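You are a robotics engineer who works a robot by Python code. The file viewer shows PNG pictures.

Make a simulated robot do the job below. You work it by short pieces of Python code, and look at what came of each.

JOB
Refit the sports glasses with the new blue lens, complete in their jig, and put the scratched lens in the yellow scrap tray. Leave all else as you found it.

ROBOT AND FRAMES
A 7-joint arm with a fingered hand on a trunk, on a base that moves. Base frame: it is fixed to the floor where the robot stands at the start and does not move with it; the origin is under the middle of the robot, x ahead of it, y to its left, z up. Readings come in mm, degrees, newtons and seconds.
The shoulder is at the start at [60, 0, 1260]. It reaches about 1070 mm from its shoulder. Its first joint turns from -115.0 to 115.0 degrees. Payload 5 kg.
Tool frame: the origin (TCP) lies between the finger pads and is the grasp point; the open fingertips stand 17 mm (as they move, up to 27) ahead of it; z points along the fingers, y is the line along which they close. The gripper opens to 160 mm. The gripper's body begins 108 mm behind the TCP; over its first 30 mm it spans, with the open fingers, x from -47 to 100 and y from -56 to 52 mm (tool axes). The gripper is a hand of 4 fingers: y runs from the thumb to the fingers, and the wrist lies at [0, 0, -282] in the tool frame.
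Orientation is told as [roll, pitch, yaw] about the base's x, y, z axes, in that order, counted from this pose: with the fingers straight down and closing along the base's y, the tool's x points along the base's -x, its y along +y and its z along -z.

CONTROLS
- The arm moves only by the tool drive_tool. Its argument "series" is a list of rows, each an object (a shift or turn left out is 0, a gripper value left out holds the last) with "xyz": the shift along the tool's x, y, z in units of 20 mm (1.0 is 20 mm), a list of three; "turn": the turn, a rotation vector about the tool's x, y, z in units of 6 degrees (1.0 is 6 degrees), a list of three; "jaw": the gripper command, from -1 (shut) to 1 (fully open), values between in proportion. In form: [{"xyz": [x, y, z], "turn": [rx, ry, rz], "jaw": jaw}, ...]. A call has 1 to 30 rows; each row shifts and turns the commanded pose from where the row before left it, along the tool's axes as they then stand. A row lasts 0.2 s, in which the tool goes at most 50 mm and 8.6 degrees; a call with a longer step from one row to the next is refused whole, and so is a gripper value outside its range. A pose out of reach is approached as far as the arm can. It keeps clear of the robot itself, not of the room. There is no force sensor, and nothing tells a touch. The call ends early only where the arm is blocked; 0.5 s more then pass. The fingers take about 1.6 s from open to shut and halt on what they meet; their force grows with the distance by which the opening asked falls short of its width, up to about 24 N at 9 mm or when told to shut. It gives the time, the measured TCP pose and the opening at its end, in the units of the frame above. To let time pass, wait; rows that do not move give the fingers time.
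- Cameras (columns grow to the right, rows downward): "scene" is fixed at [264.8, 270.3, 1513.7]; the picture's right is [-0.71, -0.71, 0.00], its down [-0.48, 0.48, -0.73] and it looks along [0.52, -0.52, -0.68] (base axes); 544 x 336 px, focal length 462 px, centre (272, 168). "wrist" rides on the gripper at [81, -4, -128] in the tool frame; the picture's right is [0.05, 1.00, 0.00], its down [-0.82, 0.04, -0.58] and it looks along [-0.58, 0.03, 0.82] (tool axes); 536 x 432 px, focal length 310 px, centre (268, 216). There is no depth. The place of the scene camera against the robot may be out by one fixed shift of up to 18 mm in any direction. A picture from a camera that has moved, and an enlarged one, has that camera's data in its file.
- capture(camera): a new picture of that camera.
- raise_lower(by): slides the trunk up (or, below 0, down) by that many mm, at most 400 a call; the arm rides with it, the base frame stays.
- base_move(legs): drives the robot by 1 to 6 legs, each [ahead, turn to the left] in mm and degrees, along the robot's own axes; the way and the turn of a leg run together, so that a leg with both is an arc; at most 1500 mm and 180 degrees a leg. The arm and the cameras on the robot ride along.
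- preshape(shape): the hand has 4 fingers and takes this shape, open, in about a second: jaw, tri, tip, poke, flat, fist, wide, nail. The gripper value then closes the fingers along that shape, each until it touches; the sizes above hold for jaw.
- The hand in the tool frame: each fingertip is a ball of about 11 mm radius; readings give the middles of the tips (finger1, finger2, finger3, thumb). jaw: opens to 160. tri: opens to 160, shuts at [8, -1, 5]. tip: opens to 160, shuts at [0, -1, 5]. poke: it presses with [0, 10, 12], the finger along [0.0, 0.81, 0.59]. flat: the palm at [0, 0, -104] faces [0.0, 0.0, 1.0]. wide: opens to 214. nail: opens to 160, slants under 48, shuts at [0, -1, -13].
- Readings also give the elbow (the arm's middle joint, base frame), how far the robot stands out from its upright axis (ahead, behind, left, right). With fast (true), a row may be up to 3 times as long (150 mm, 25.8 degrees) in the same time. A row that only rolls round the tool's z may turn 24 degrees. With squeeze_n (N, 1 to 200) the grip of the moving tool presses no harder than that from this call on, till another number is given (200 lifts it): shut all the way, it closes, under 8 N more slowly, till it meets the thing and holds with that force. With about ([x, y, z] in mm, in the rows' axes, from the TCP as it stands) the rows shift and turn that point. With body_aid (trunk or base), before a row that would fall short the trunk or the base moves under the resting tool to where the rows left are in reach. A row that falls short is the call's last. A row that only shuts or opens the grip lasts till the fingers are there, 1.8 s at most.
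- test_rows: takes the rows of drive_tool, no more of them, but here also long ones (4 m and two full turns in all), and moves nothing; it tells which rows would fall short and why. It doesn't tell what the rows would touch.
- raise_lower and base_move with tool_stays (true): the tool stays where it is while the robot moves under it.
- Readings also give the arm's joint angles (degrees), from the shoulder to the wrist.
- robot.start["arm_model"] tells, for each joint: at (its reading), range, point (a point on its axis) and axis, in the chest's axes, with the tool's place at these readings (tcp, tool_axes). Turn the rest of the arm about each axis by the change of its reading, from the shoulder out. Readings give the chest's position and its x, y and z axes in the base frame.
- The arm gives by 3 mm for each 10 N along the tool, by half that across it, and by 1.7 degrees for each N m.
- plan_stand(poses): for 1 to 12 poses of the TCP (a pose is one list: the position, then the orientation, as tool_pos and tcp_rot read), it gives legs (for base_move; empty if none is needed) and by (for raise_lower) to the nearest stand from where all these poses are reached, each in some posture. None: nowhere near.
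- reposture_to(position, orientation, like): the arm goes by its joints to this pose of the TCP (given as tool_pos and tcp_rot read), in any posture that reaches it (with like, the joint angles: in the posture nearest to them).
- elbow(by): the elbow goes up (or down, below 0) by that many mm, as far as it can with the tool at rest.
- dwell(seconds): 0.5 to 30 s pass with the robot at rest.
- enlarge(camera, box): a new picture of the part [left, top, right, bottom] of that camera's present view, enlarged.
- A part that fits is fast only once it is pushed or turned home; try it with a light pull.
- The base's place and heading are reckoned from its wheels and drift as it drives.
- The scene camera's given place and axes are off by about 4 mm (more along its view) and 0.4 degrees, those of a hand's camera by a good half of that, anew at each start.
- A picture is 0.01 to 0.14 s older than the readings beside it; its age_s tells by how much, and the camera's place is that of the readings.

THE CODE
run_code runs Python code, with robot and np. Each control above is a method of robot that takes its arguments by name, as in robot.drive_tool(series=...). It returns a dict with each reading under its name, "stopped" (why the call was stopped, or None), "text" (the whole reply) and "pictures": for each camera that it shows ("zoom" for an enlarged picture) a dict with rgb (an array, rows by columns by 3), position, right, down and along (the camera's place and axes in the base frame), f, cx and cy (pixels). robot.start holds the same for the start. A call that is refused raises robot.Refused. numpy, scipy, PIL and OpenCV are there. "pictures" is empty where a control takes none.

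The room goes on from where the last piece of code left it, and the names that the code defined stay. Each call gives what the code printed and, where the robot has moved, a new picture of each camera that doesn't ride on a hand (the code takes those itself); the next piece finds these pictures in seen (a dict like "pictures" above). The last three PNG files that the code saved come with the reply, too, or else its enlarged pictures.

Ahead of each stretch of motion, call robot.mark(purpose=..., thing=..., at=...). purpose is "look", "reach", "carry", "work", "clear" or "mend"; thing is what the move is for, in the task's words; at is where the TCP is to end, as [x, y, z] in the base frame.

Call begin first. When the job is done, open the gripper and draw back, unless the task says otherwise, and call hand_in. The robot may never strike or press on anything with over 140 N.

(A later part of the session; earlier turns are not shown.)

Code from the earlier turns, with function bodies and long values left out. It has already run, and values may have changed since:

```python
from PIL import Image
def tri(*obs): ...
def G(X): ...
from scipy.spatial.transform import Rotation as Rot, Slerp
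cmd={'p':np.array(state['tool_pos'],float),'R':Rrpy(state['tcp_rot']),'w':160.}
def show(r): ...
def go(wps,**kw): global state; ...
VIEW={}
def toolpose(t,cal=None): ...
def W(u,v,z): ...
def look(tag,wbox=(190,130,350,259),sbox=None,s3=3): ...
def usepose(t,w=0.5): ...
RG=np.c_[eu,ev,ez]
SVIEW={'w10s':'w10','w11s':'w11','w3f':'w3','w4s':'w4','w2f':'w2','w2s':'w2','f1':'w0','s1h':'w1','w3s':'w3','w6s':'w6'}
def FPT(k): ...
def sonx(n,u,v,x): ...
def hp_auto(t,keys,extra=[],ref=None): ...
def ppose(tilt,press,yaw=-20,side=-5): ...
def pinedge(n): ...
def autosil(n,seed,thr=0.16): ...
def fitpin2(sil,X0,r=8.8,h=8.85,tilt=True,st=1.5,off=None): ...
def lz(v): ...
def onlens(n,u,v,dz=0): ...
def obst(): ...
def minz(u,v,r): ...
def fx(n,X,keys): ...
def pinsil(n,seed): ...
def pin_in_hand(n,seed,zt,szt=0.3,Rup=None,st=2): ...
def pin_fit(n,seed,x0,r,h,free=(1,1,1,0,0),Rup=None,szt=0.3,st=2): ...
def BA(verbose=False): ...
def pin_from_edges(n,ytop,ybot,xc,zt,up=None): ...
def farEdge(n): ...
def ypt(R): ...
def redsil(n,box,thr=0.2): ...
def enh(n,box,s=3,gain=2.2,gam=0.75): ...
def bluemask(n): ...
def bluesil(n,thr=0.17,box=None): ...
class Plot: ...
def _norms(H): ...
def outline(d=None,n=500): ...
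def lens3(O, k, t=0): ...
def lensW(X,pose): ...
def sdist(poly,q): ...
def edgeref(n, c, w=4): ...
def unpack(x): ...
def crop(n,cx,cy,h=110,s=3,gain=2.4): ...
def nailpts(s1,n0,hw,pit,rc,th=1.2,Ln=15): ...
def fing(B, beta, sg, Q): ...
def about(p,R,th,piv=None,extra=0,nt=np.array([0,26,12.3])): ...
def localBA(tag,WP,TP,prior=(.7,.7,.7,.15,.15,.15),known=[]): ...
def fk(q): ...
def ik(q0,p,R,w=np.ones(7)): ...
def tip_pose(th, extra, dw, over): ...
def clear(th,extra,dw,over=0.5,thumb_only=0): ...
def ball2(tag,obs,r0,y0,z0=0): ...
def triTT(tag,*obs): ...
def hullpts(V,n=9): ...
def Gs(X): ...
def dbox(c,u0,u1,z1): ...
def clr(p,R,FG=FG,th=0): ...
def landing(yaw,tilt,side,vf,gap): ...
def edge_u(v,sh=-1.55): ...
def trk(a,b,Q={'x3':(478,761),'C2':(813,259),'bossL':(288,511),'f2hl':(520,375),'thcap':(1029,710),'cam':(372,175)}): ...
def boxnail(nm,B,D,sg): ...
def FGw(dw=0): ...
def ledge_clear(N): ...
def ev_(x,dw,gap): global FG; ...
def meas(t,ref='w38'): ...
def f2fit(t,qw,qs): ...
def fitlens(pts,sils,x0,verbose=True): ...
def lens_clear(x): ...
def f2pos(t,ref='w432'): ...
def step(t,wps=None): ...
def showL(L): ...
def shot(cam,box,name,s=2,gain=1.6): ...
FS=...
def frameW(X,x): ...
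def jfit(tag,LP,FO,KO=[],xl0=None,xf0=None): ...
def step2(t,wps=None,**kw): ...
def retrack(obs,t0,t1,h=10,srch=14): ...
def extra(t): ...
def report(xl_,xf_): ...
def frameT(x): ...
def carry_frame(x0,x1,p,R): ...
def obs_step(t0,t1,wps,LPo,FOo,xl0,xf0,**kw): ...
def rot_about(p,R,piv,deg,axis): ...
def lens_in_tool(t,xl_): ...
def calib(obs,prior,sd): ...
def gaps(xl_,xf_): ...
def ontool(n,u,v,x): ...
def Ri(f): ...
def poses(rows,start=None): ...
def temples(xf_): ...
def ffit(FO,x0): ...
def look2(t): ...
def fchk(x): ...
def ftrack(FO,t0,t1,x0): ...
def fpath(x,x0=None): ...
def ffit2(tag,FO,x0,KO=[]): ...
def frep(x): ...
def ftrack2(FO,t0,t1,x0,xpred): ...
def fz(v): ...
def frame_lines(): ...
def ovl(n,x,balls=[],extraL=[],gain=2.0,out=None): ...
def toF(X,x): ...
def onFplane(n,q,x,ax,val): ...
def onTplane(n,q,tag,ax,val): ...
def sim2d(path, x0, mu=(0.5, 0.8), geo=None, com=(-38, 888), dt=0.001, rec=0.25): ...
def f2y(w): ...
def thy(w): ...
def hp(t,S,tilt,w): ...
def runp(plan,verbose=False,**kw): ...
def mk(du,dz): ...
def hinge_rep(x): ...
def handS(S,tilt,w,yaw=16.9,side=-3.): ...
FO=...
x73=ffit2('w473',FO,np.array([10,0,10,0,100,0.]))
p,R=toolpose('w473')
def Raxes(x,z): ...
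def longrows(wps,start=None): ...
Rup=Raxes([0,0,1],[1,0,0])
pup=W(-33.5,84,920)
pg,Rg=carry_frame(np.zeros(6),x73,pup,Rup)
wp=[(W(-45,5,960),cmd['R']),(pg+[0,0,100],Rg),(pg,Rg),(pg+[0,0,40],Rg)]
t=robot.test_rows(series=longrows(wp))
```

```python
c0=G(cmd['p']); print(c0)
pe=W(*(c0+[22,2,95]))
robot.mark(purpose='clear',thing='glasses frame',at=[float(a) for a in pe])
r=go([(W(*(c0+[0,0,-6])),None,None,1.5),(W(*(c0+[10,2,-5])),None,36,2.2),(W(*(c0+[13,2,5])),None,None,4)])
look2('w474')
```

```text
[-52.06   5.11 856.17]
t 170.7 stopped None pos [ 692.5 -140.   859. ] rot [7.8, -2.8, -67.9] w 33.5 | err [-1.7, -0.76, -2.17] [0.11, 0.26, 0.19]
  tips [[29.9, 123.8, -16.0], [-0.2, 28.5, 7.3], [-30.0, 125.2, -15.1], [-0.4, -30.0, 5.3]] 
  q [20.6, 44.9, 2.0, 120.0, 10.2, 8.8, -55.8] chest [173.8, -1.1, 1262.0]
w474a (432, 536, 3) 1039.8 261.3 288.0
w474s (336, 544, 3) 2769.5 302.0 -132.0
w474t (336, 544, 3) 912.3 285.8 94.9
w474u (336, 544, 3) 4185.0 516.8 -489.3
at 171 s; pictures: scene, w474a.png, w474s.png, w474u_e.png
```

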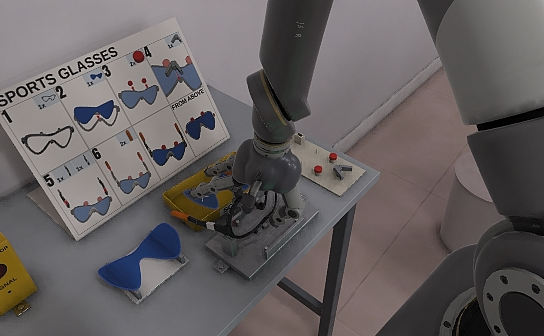

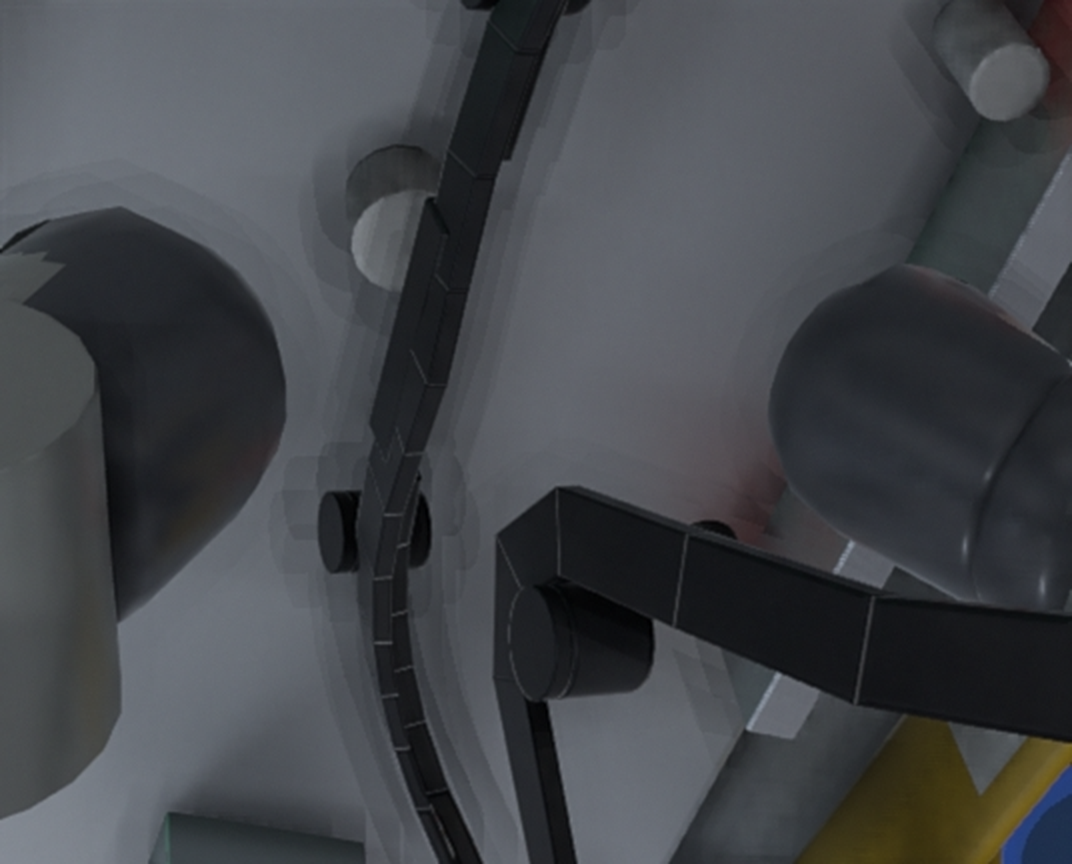

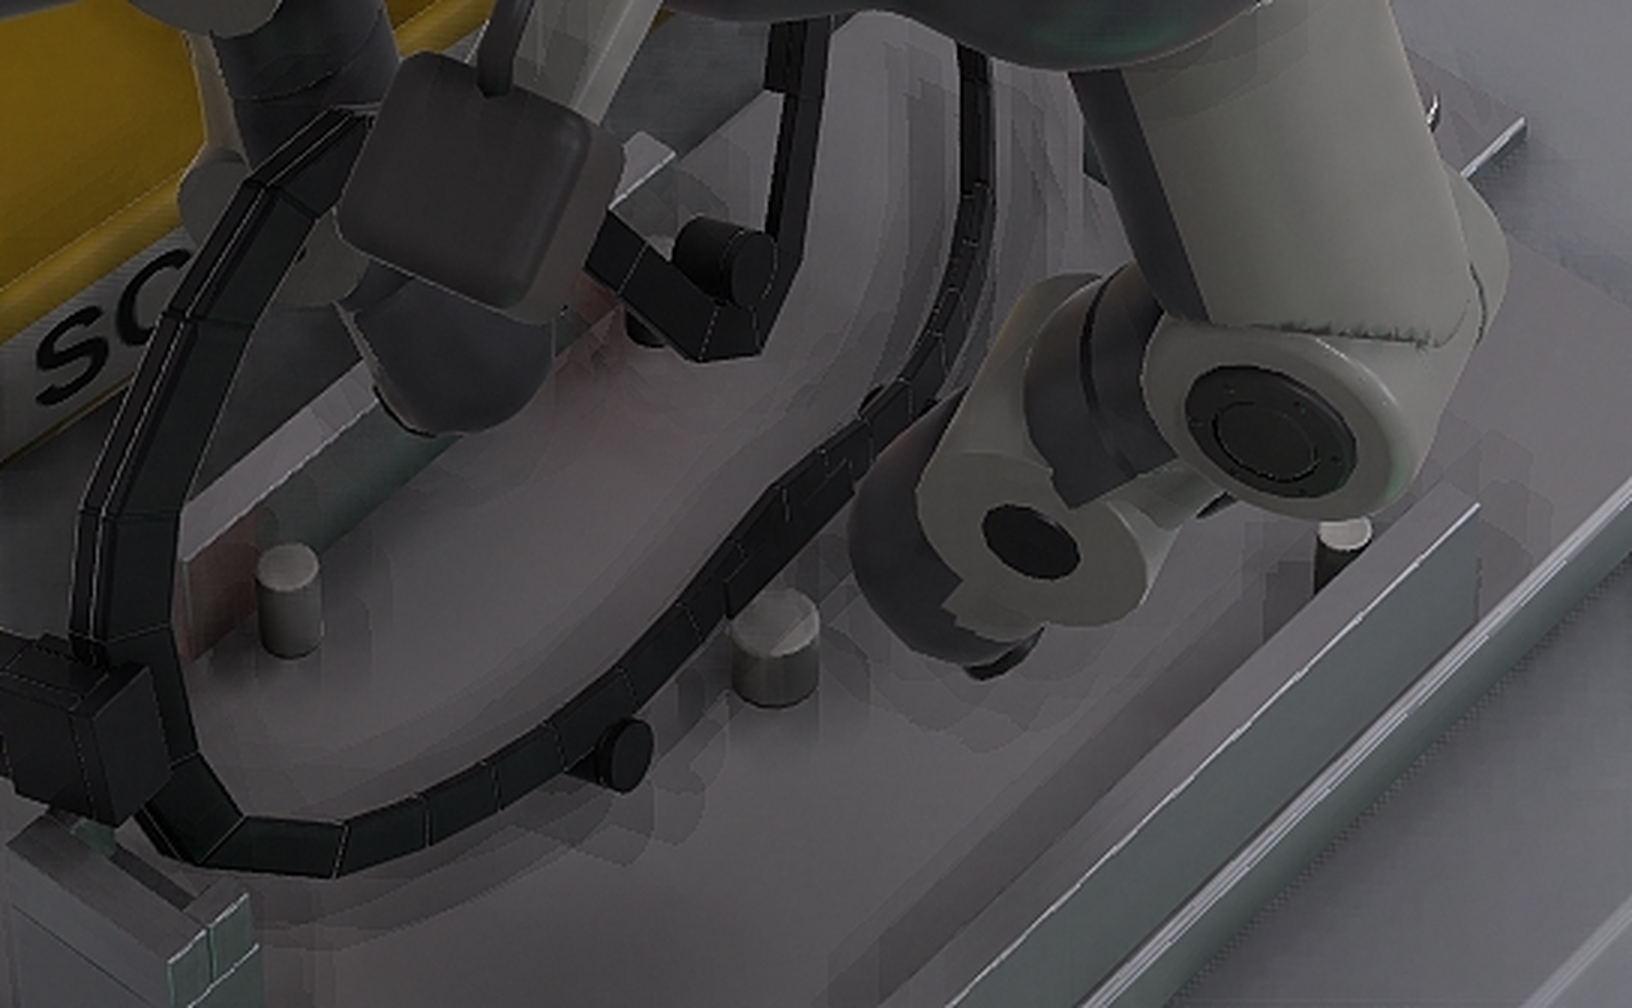

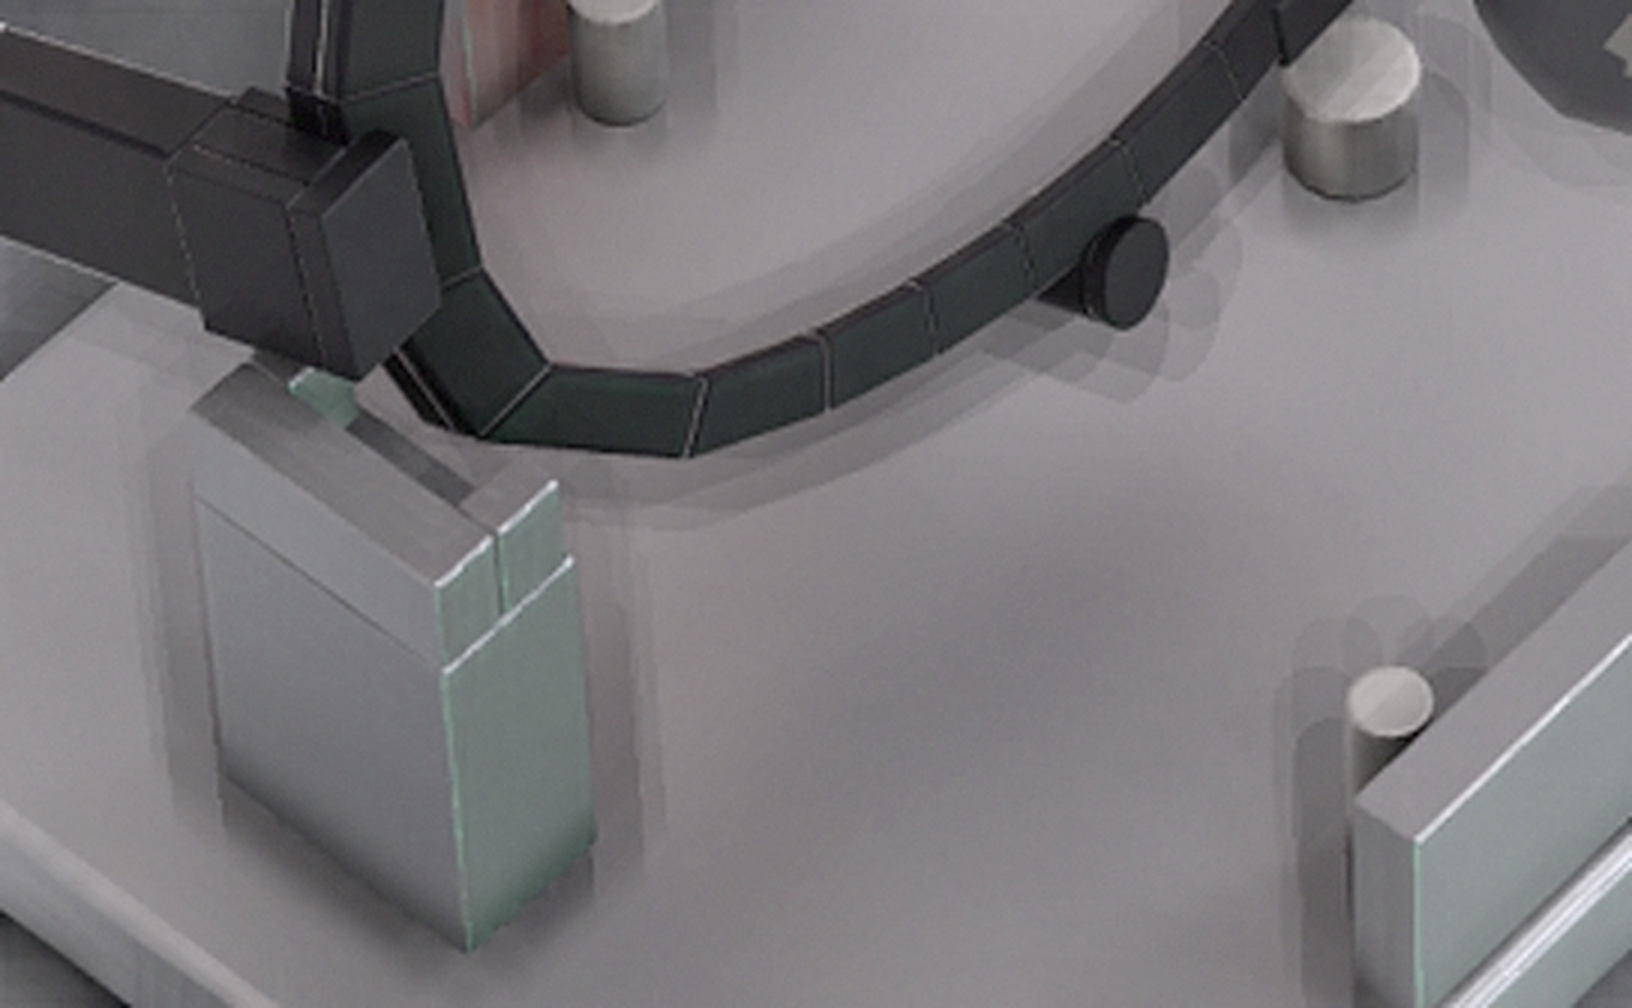

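```python
pup=W(-33.5,84,915)
pg,Rg=carry_frame(np.zeros(6),x73,pup,Rup)
ph=pg-Rg[:,2]*95; print(G(pg),G(ph))
robot.mark(purpose='reach',thing='left temple of the glasses frame',at=[float(a) for a in pg])
Rm=Rot.from_rotvec(Rot.from_matrix(Rg@cmd['R'].T).as_rotvec()*0.25).as_matrix()@cmd['R']
r=go([(W(-35,8,900),None,None,14),(W(-28,10,948),None,None,24),(W(-5,32,958),Rm,None,25),(ph,Rg,None,25)])
r=robot.preshape(shape='jaw'); state=r; cmd['w']=160; show(r)
look('w475',wbox=(170,60,370,221)); usepose('w475')
shot('wrist',(0,0,536,432),'w475f',3); VIEW['w475f']='w475'
shot('scene',(155,140,315,250),'w475g',3); SVIEW['w475g']='w475'
for n in ('w475a.png','w475f_e.png','w475g_e.png'): Image.open(n).copy().save(n)
```

```text
[ 35.41  92.25 852.26] [ 56.31  86.3  944.74]
t 175.2 stopped None pos [780.1 -51.6 942.5] rot [-5.3, -12.5, -166.9] w 33.7 | err [-2.2, 0.45, -2.24] [-0.19, 0.38, -0.25]
  tips [[29.9, 123.8, -16.0], [-0.2, 28.5, 7.3], [-30.0, 125.2, -15.1], [-0.4, -30.0, 5.3]] 
  q [-18.1, 56.2, -35.7, 87.6, 13.6, 73.1, 28.4] chest [174.0, -0.6, 1261.8]
t 176.1 stopped None pos [779.9 -52.1 942.6] rot [-5.3, -12.4, -166.7] w 160.0 | err [-2.4, -0.05, -2.14] [-0.16, 0.28, -0.05]
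  tips [[29.5, 92.2, 5.3], [0.8, 89.5, 7.0], [-29.7, 90.9, 6.6], [0.2, -87.6, 5.5]] 
  q [-18.1, 56.1, -35.6, 87.7, 13.7, 72.9, 28.2] chest [173.9, -1.0, 1261.8]
w475a (432, 536, 3) 832.1 262.6 418.3
w475f (432, 536, 3) 310.5 268.0 216.0
w475g (336, 544, 3) 1409.9 385.0 85.5
at 176 s; pictures: scene, w475a.png, w475f_e.png, w475g_e.png
```

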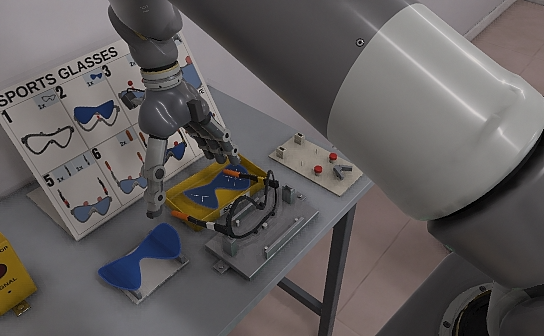

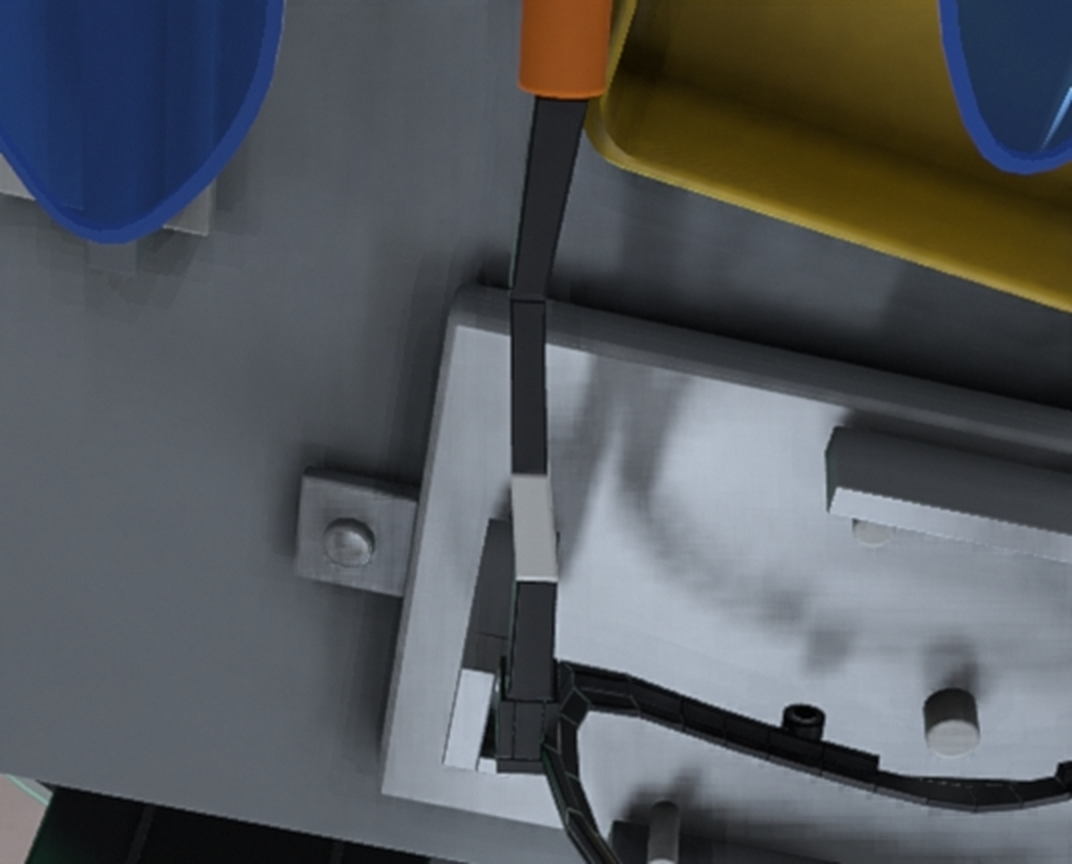

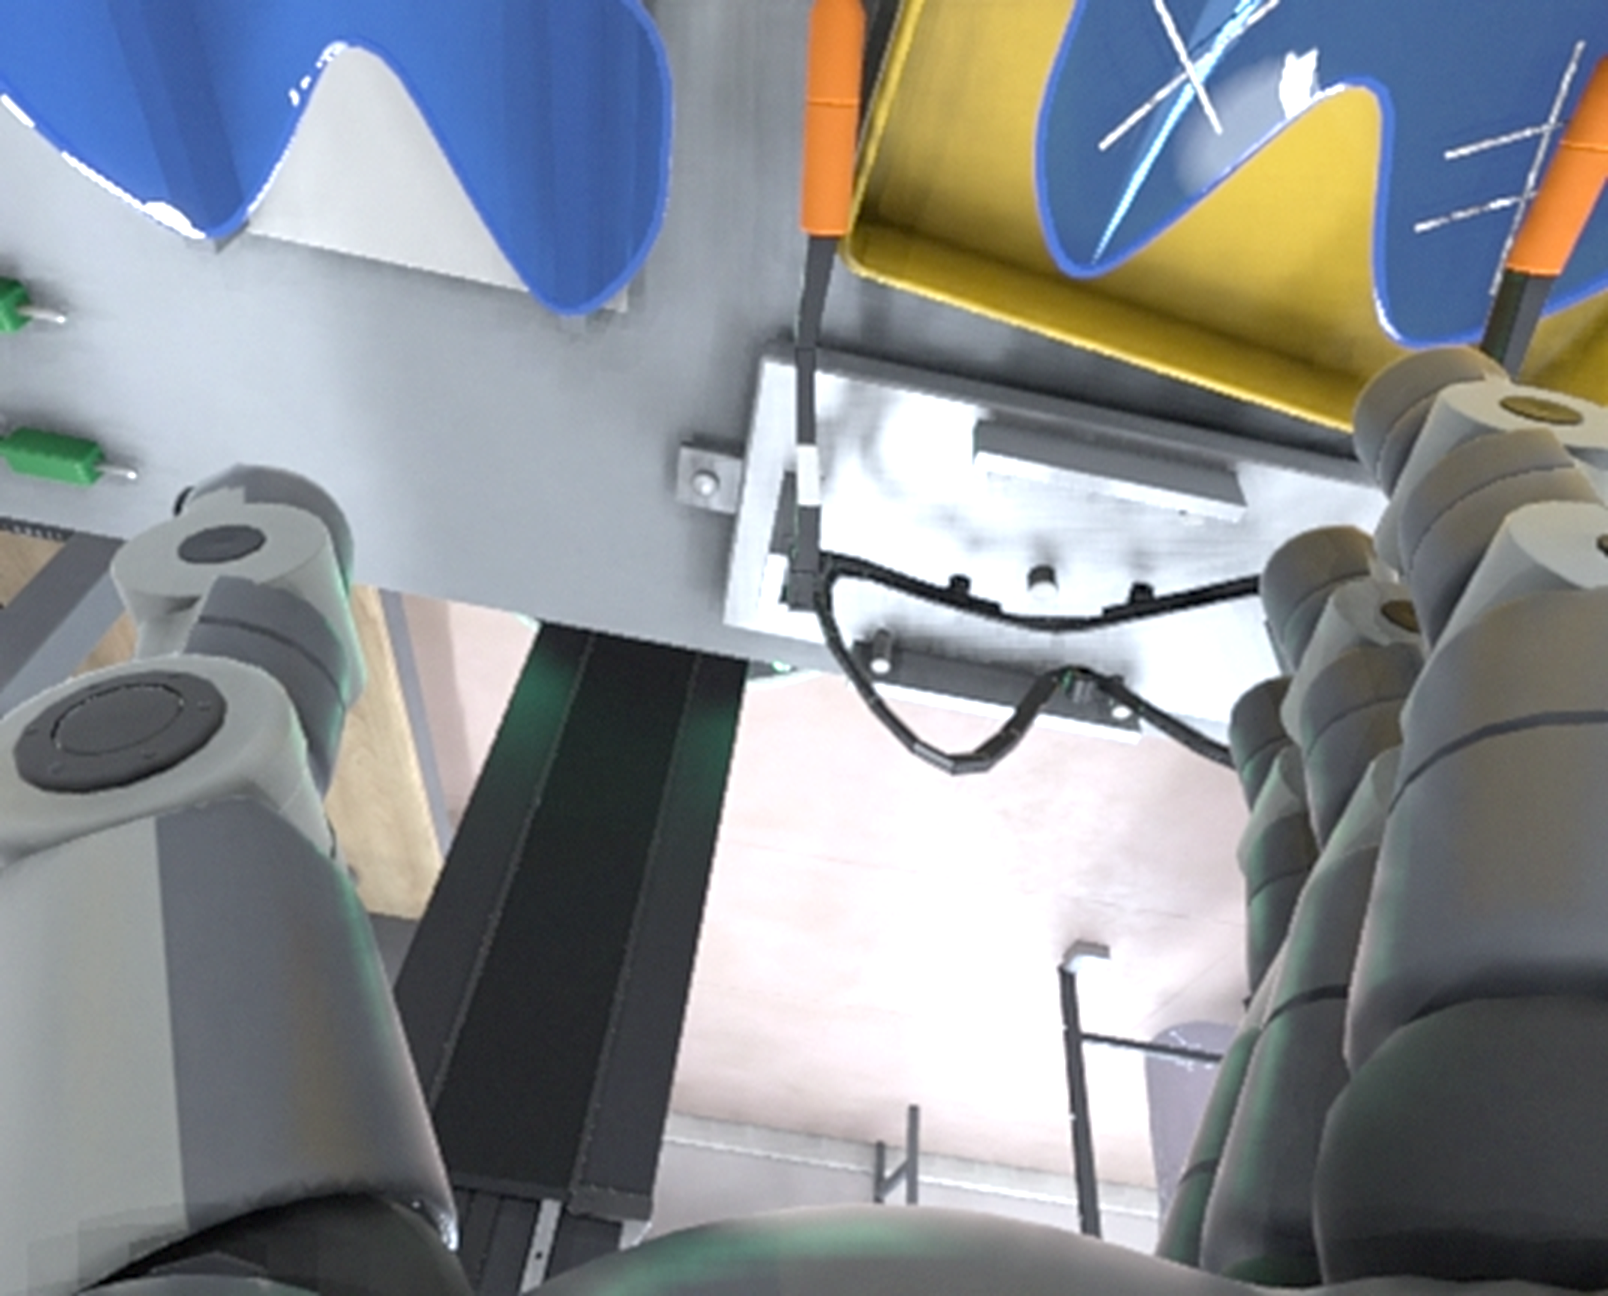

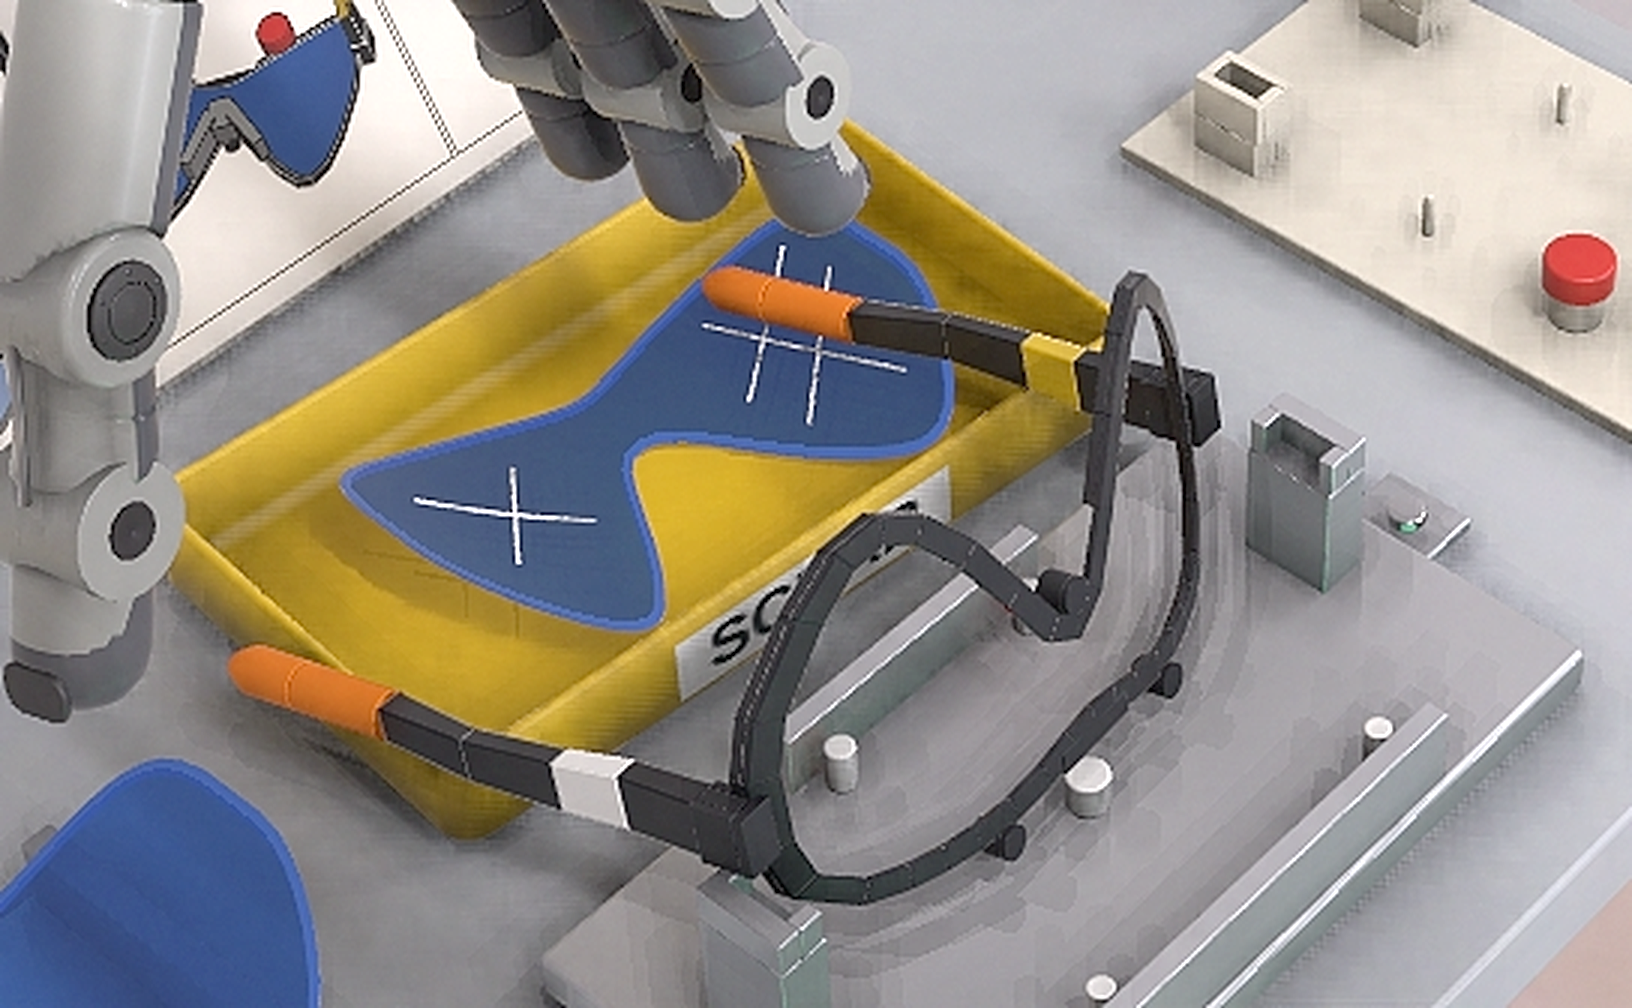

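```python
print(state['elbow'])
shot('scene',(170,205,236,246),'w475j',3,gain=1.8); SVIEW['w475j']='w475'
shot('wrist',(232,20,312,205),'w475h',3,gain=2.2); VIEW['w475h']='w475'
for n in ('w475j_e.png','w475h_e.png'): Image.open(n).copy().save(n)
```

```text
[561.8, 84.8, 1447.7]
w475j (336, 544, 3) 3782.7 837.5 -303.2
w475h (432, 536, 3) 725.1 258.7 457.7
at 176 s; pictures: w475h.png, w475j_e.png, w475h_e.png
```

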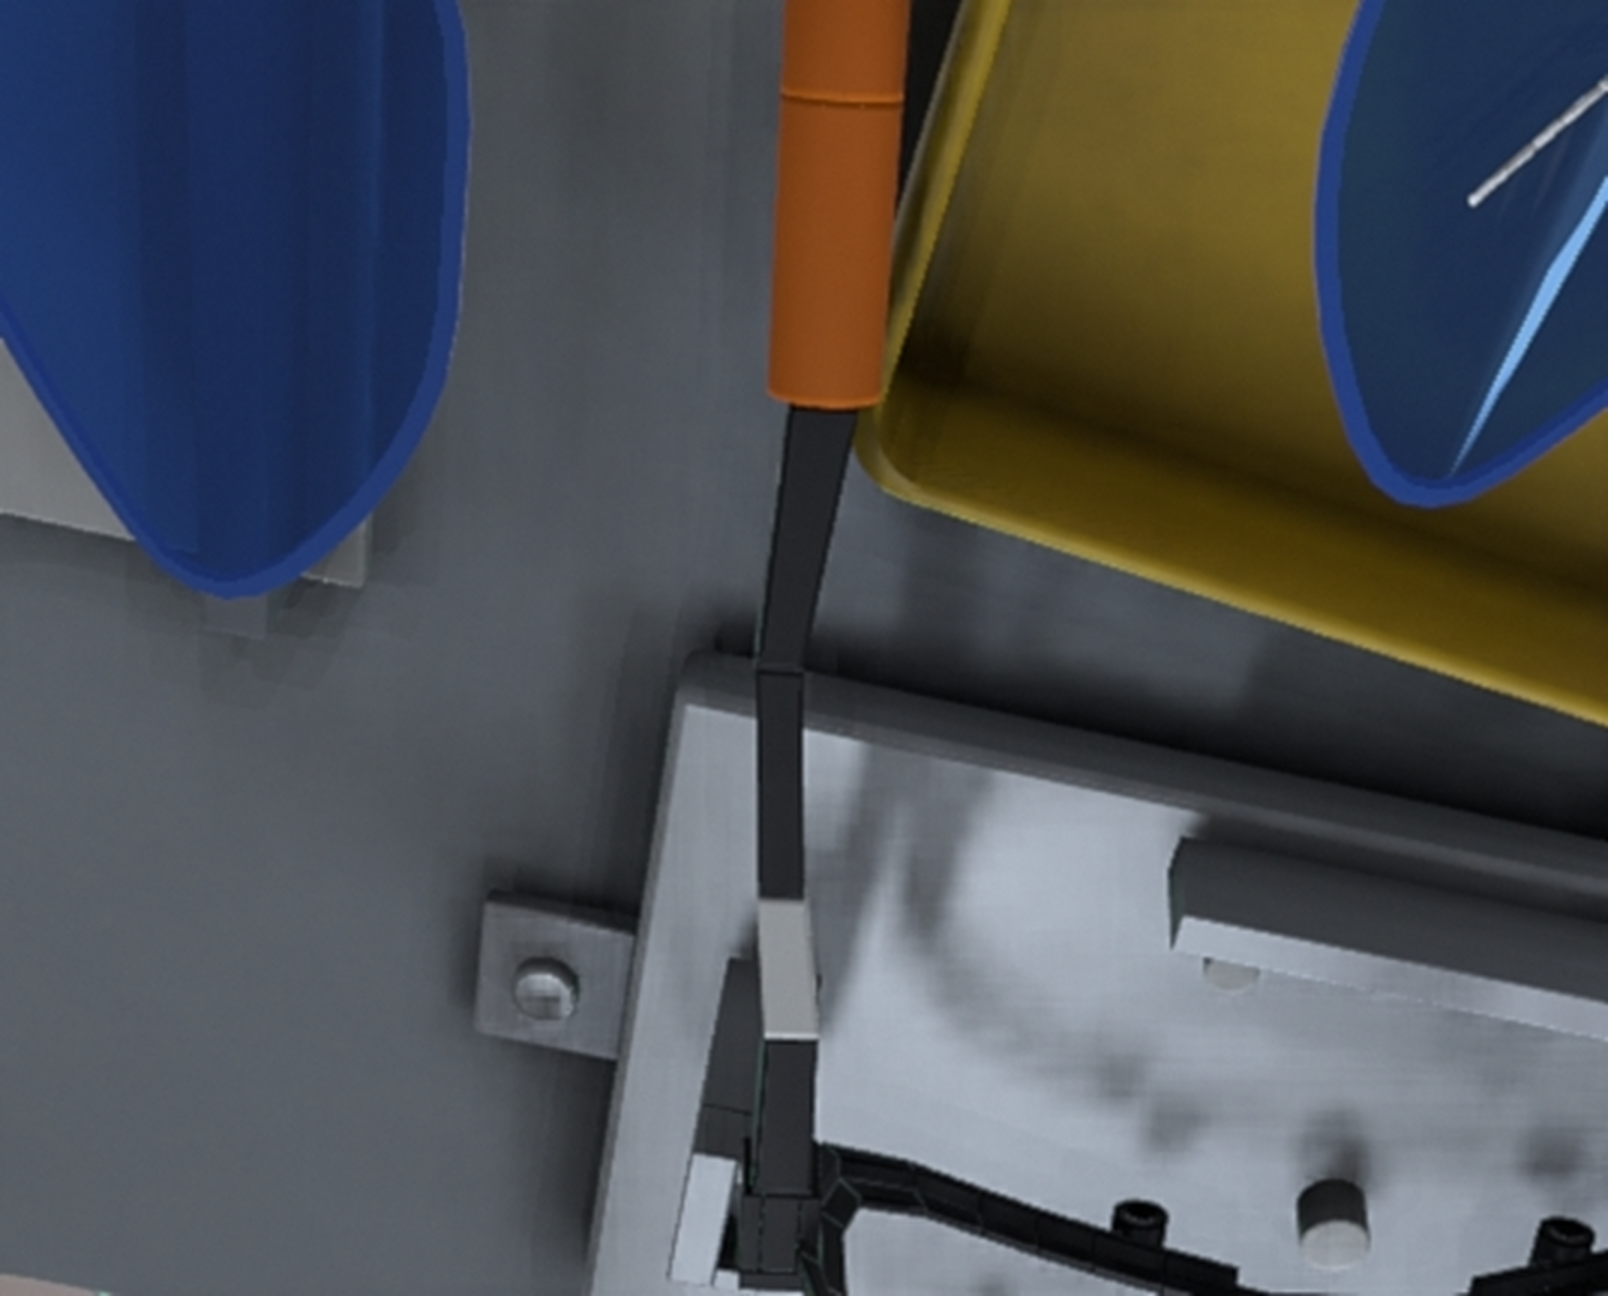

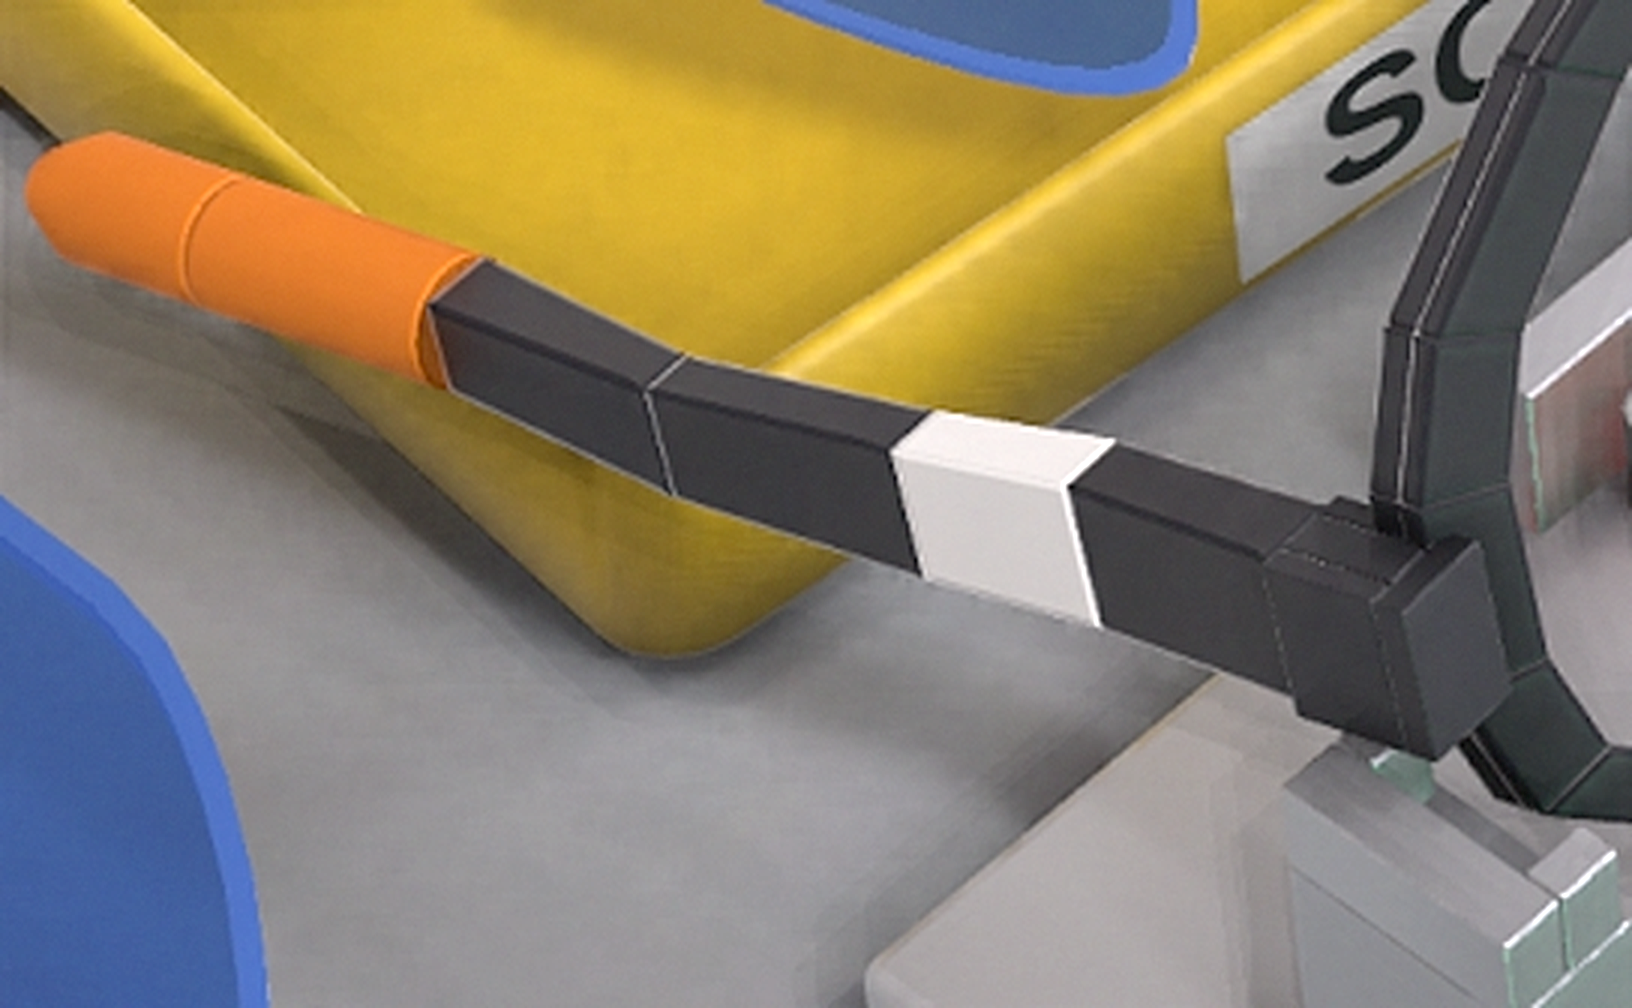

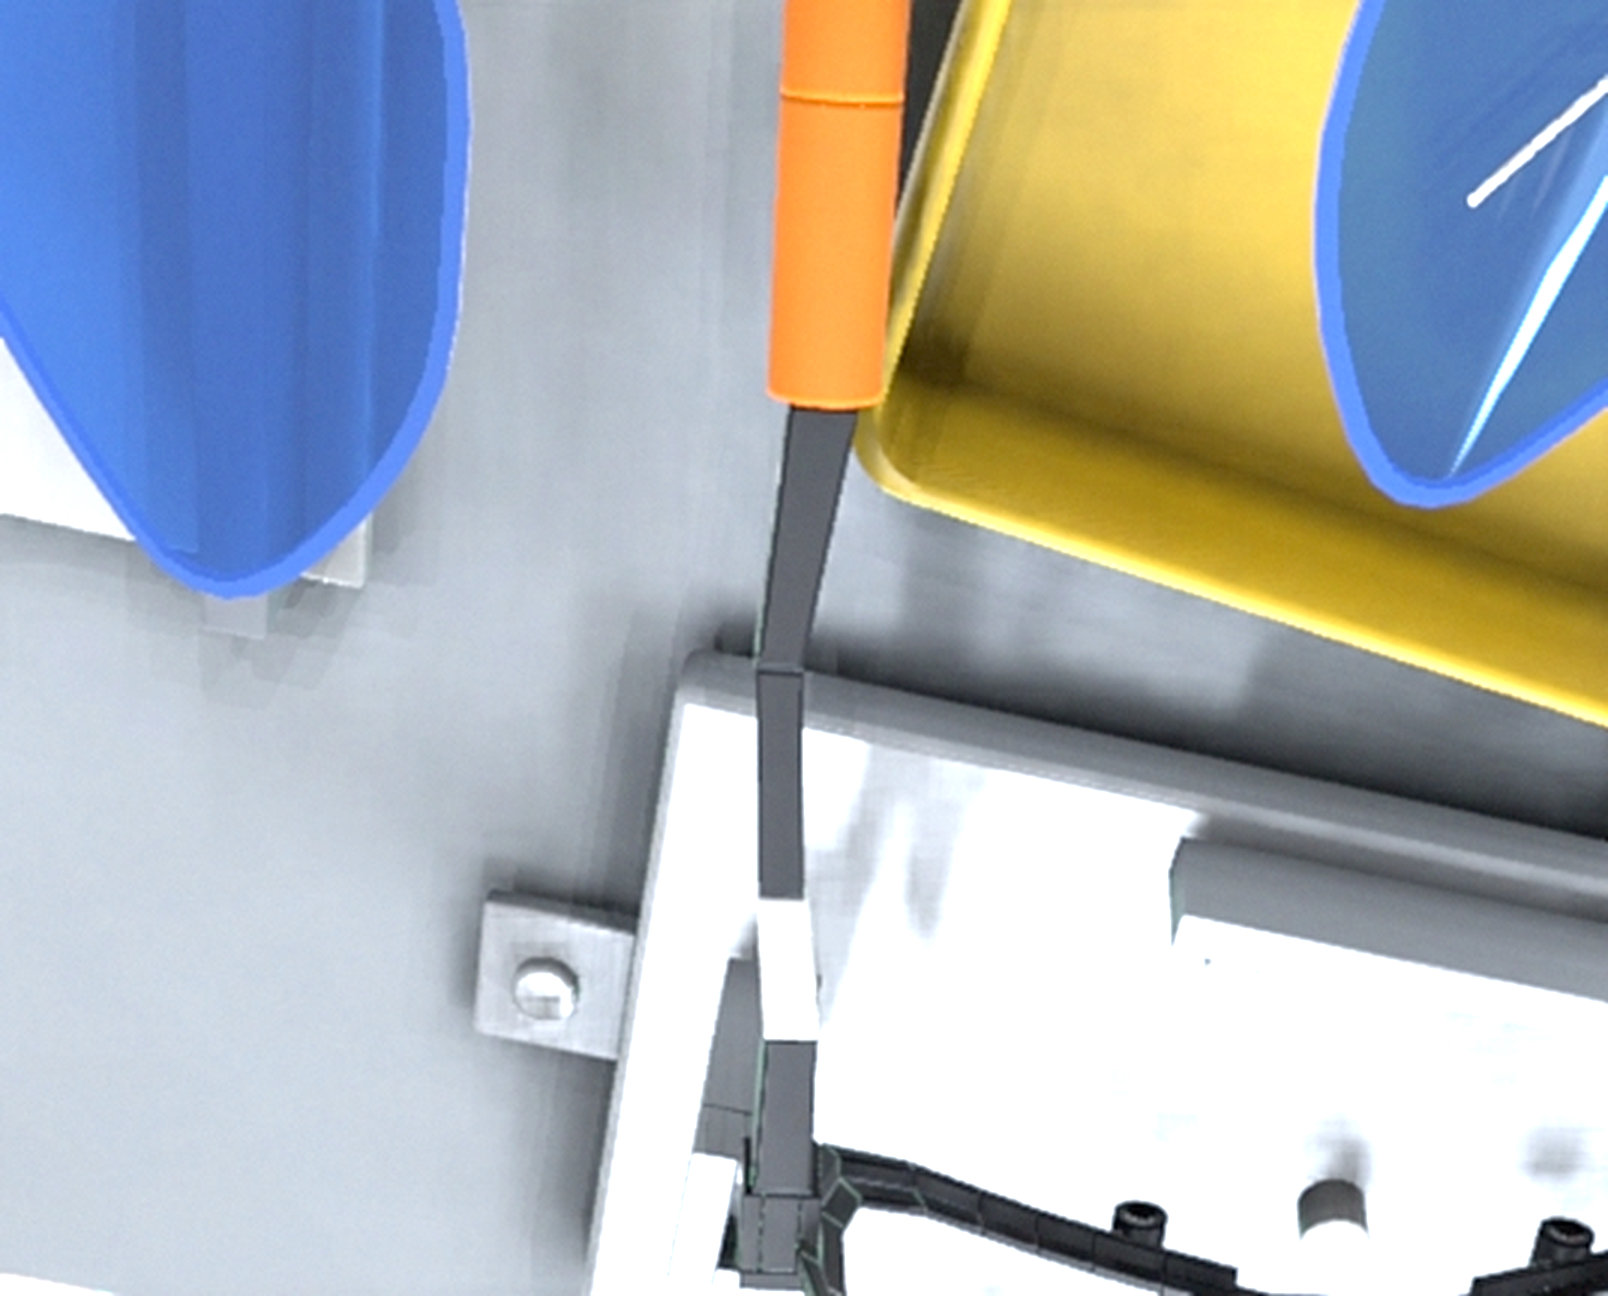

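```python
TQ={'so':[('w475h',790,407),('w475j',431,304)],'si':[('w475h',856,409),('w475j',487,258)],'ko':[('w475h',758,669),('w475j',648,392)],'ki':[('w475h',804,671),('w475j',689,353)],
'w1o':[('w475h',758,899),('w475j',893,452)],'w1i':[('w475h',808,900),('w475j',935,411)],'w0o':[('w475h',764,1037),('w475j',1068,486)],'w0i':[('w475h',817,1038),('w475j',1114,438)],'hto':[('w475h',747,1195),('w475j',1268,562)],'hti':[('w475h',819,1196),('w475j',1337,497)],'hfo':[('w475h',740,1286),('w475j',1402,613)]}
# refine the hand pose on fixed points and the frame
FO=[('plb','w473s',630,755),('prb','w473s',937,435),('hfo','w473u',322,222),('hbo','w473u',357,380),('hfi','w473u',405,138),('hbi','w473u',441,298),('tl','w475g',238,667),('tr','w475g',713,285),('hfo','w475h',740,1286),('hti','w475h',819,1196),('pl','w475h',1139,1215),('pr','w475h',1565,1232),('nbb','w474s',755,270)]
x75=ffit2('w475',FO,x73)
for k,o in TQ.items():
    X,r=tri(*o); print(k,G(X),toF(X,x75),np.round(r[0],2))
for k,q,v in (('s',(448,388),85.5),('k',(673,494),86.5),('w1',(923,578),86),('w0',(1098,626),85.5)): print(k,onFplane('w475j',q,x75,1,v))
```

```text
hand [ 55.51  86.63 943.93] frame [ 16.13  -0.42   7.01  -2.54 102.47   9.69] [0.44 0.39 0.64 0.11 0.23 0.18] [-1.  1.  3.  1. -0. -2.  1. -1.  1.  2. -1. -0.  1. -2. -4. -0. -2.  1.  1. -0. -0. -1.  1.  1. -5. -1.]
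so [ 67.45  96.68 848.03] [-37.11  84.89 946.93] 0.14
si [ 68.26  90.36 847.31] [-36.99  78.48 946.99] 0.24
ko [ 43.47  95.17 854.33] [-37.98  86.89 922.18] 0.01
ki [ 44.15  90.44 854.12] [-38.22  82.12 922.23] 0.12
w1o [ 20.49  90.65 860.72] [-39.34  85.8  897.97] 0.05
w1i [ 21.36  85.42 860.23] [-39.37  80.49 898.19] 0.13
w0o [  5.37  86.87 864.82] [-40.18  84.28 881.95] 0.06
w0i [  6.4   81.08 864.4 ] [-40.36  78.4  882.23] 0.03
hto [-14.25  85.08 869.62] [-40.58  85.34 861.7 ] 0.01
hti [-13.08  76.79 868.65] [-40.4   76.92 861.89] 0.0
hfo [-26.74  83.61 872.19] [-40.37  85.64 848.88] 0.01
s [-29.48  85.5  946.68]
k [-27.58  86.5  922.86]
w1 [-27.33  86.   898.02]
w0 [-28.12  85.5  880.95]
at 176 s; pictures: none, as the robot has not moved
```

```python
Rup=Raxes([0,0.028,1],[1,0,0]); pup=W(-33.3,81.7,906)
pg,Rg=carry_frame(np.zeros(6),x75,pup,Rup)
pc=pg+RG@np.array([0.8,-0.2,0.8]); print(G(pg))
robot.mark(purpose='reach',thing='left temple of the glasses frame',at=[float(a) for a in pc])
r=go([(pc-Rg[:,2]*30,Rg,28,9),(pc,None,None,8)],squeeze_n=15)
look('w476',wbox=(170,90,370,251)); usepose('w476')
shot('scene',(170,195,252,246),'w476j',3,gain=1.8); SVIEW['w476j']='w476'
for n in ('w476a.png','w476j_e.png'): Image.open(n).copy().save(n)
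p,R=toolpose('w476'); print(G(p),toF(p,x75))
```

```text
[ 27.4   88.08 852.76]
t 179.0 stopped None pos [752.5 -54.6 853.4] rot [-5.4, -11.9, -165.6] w 30.5 | err [-1.67, -1.68, -0.16] [-0.19, -0.33, -0.34]
  tips [[29.8, 23.6, 6.2], [-0.3, 24.9, 6.3], [-29.6, 23.5, 5.7], [-0.5, -29.1, 4.3]] 
  q [-16.1, 62.2, -31.3, 91.5, 21.9, 60.6, 27.3] chest [173.7, -1.0, 1261.8]
w476a (432, 536, 3) 832.1 262.6 337.9
w476j (336, 544, 3) 3041.0 673.9 -177.9
[ 27.3   87.12 853.48] [-34.04  80.82 905.61]
at 179 s; pictures: scene, w476j.png, w476a.png, w476j_e.png
```

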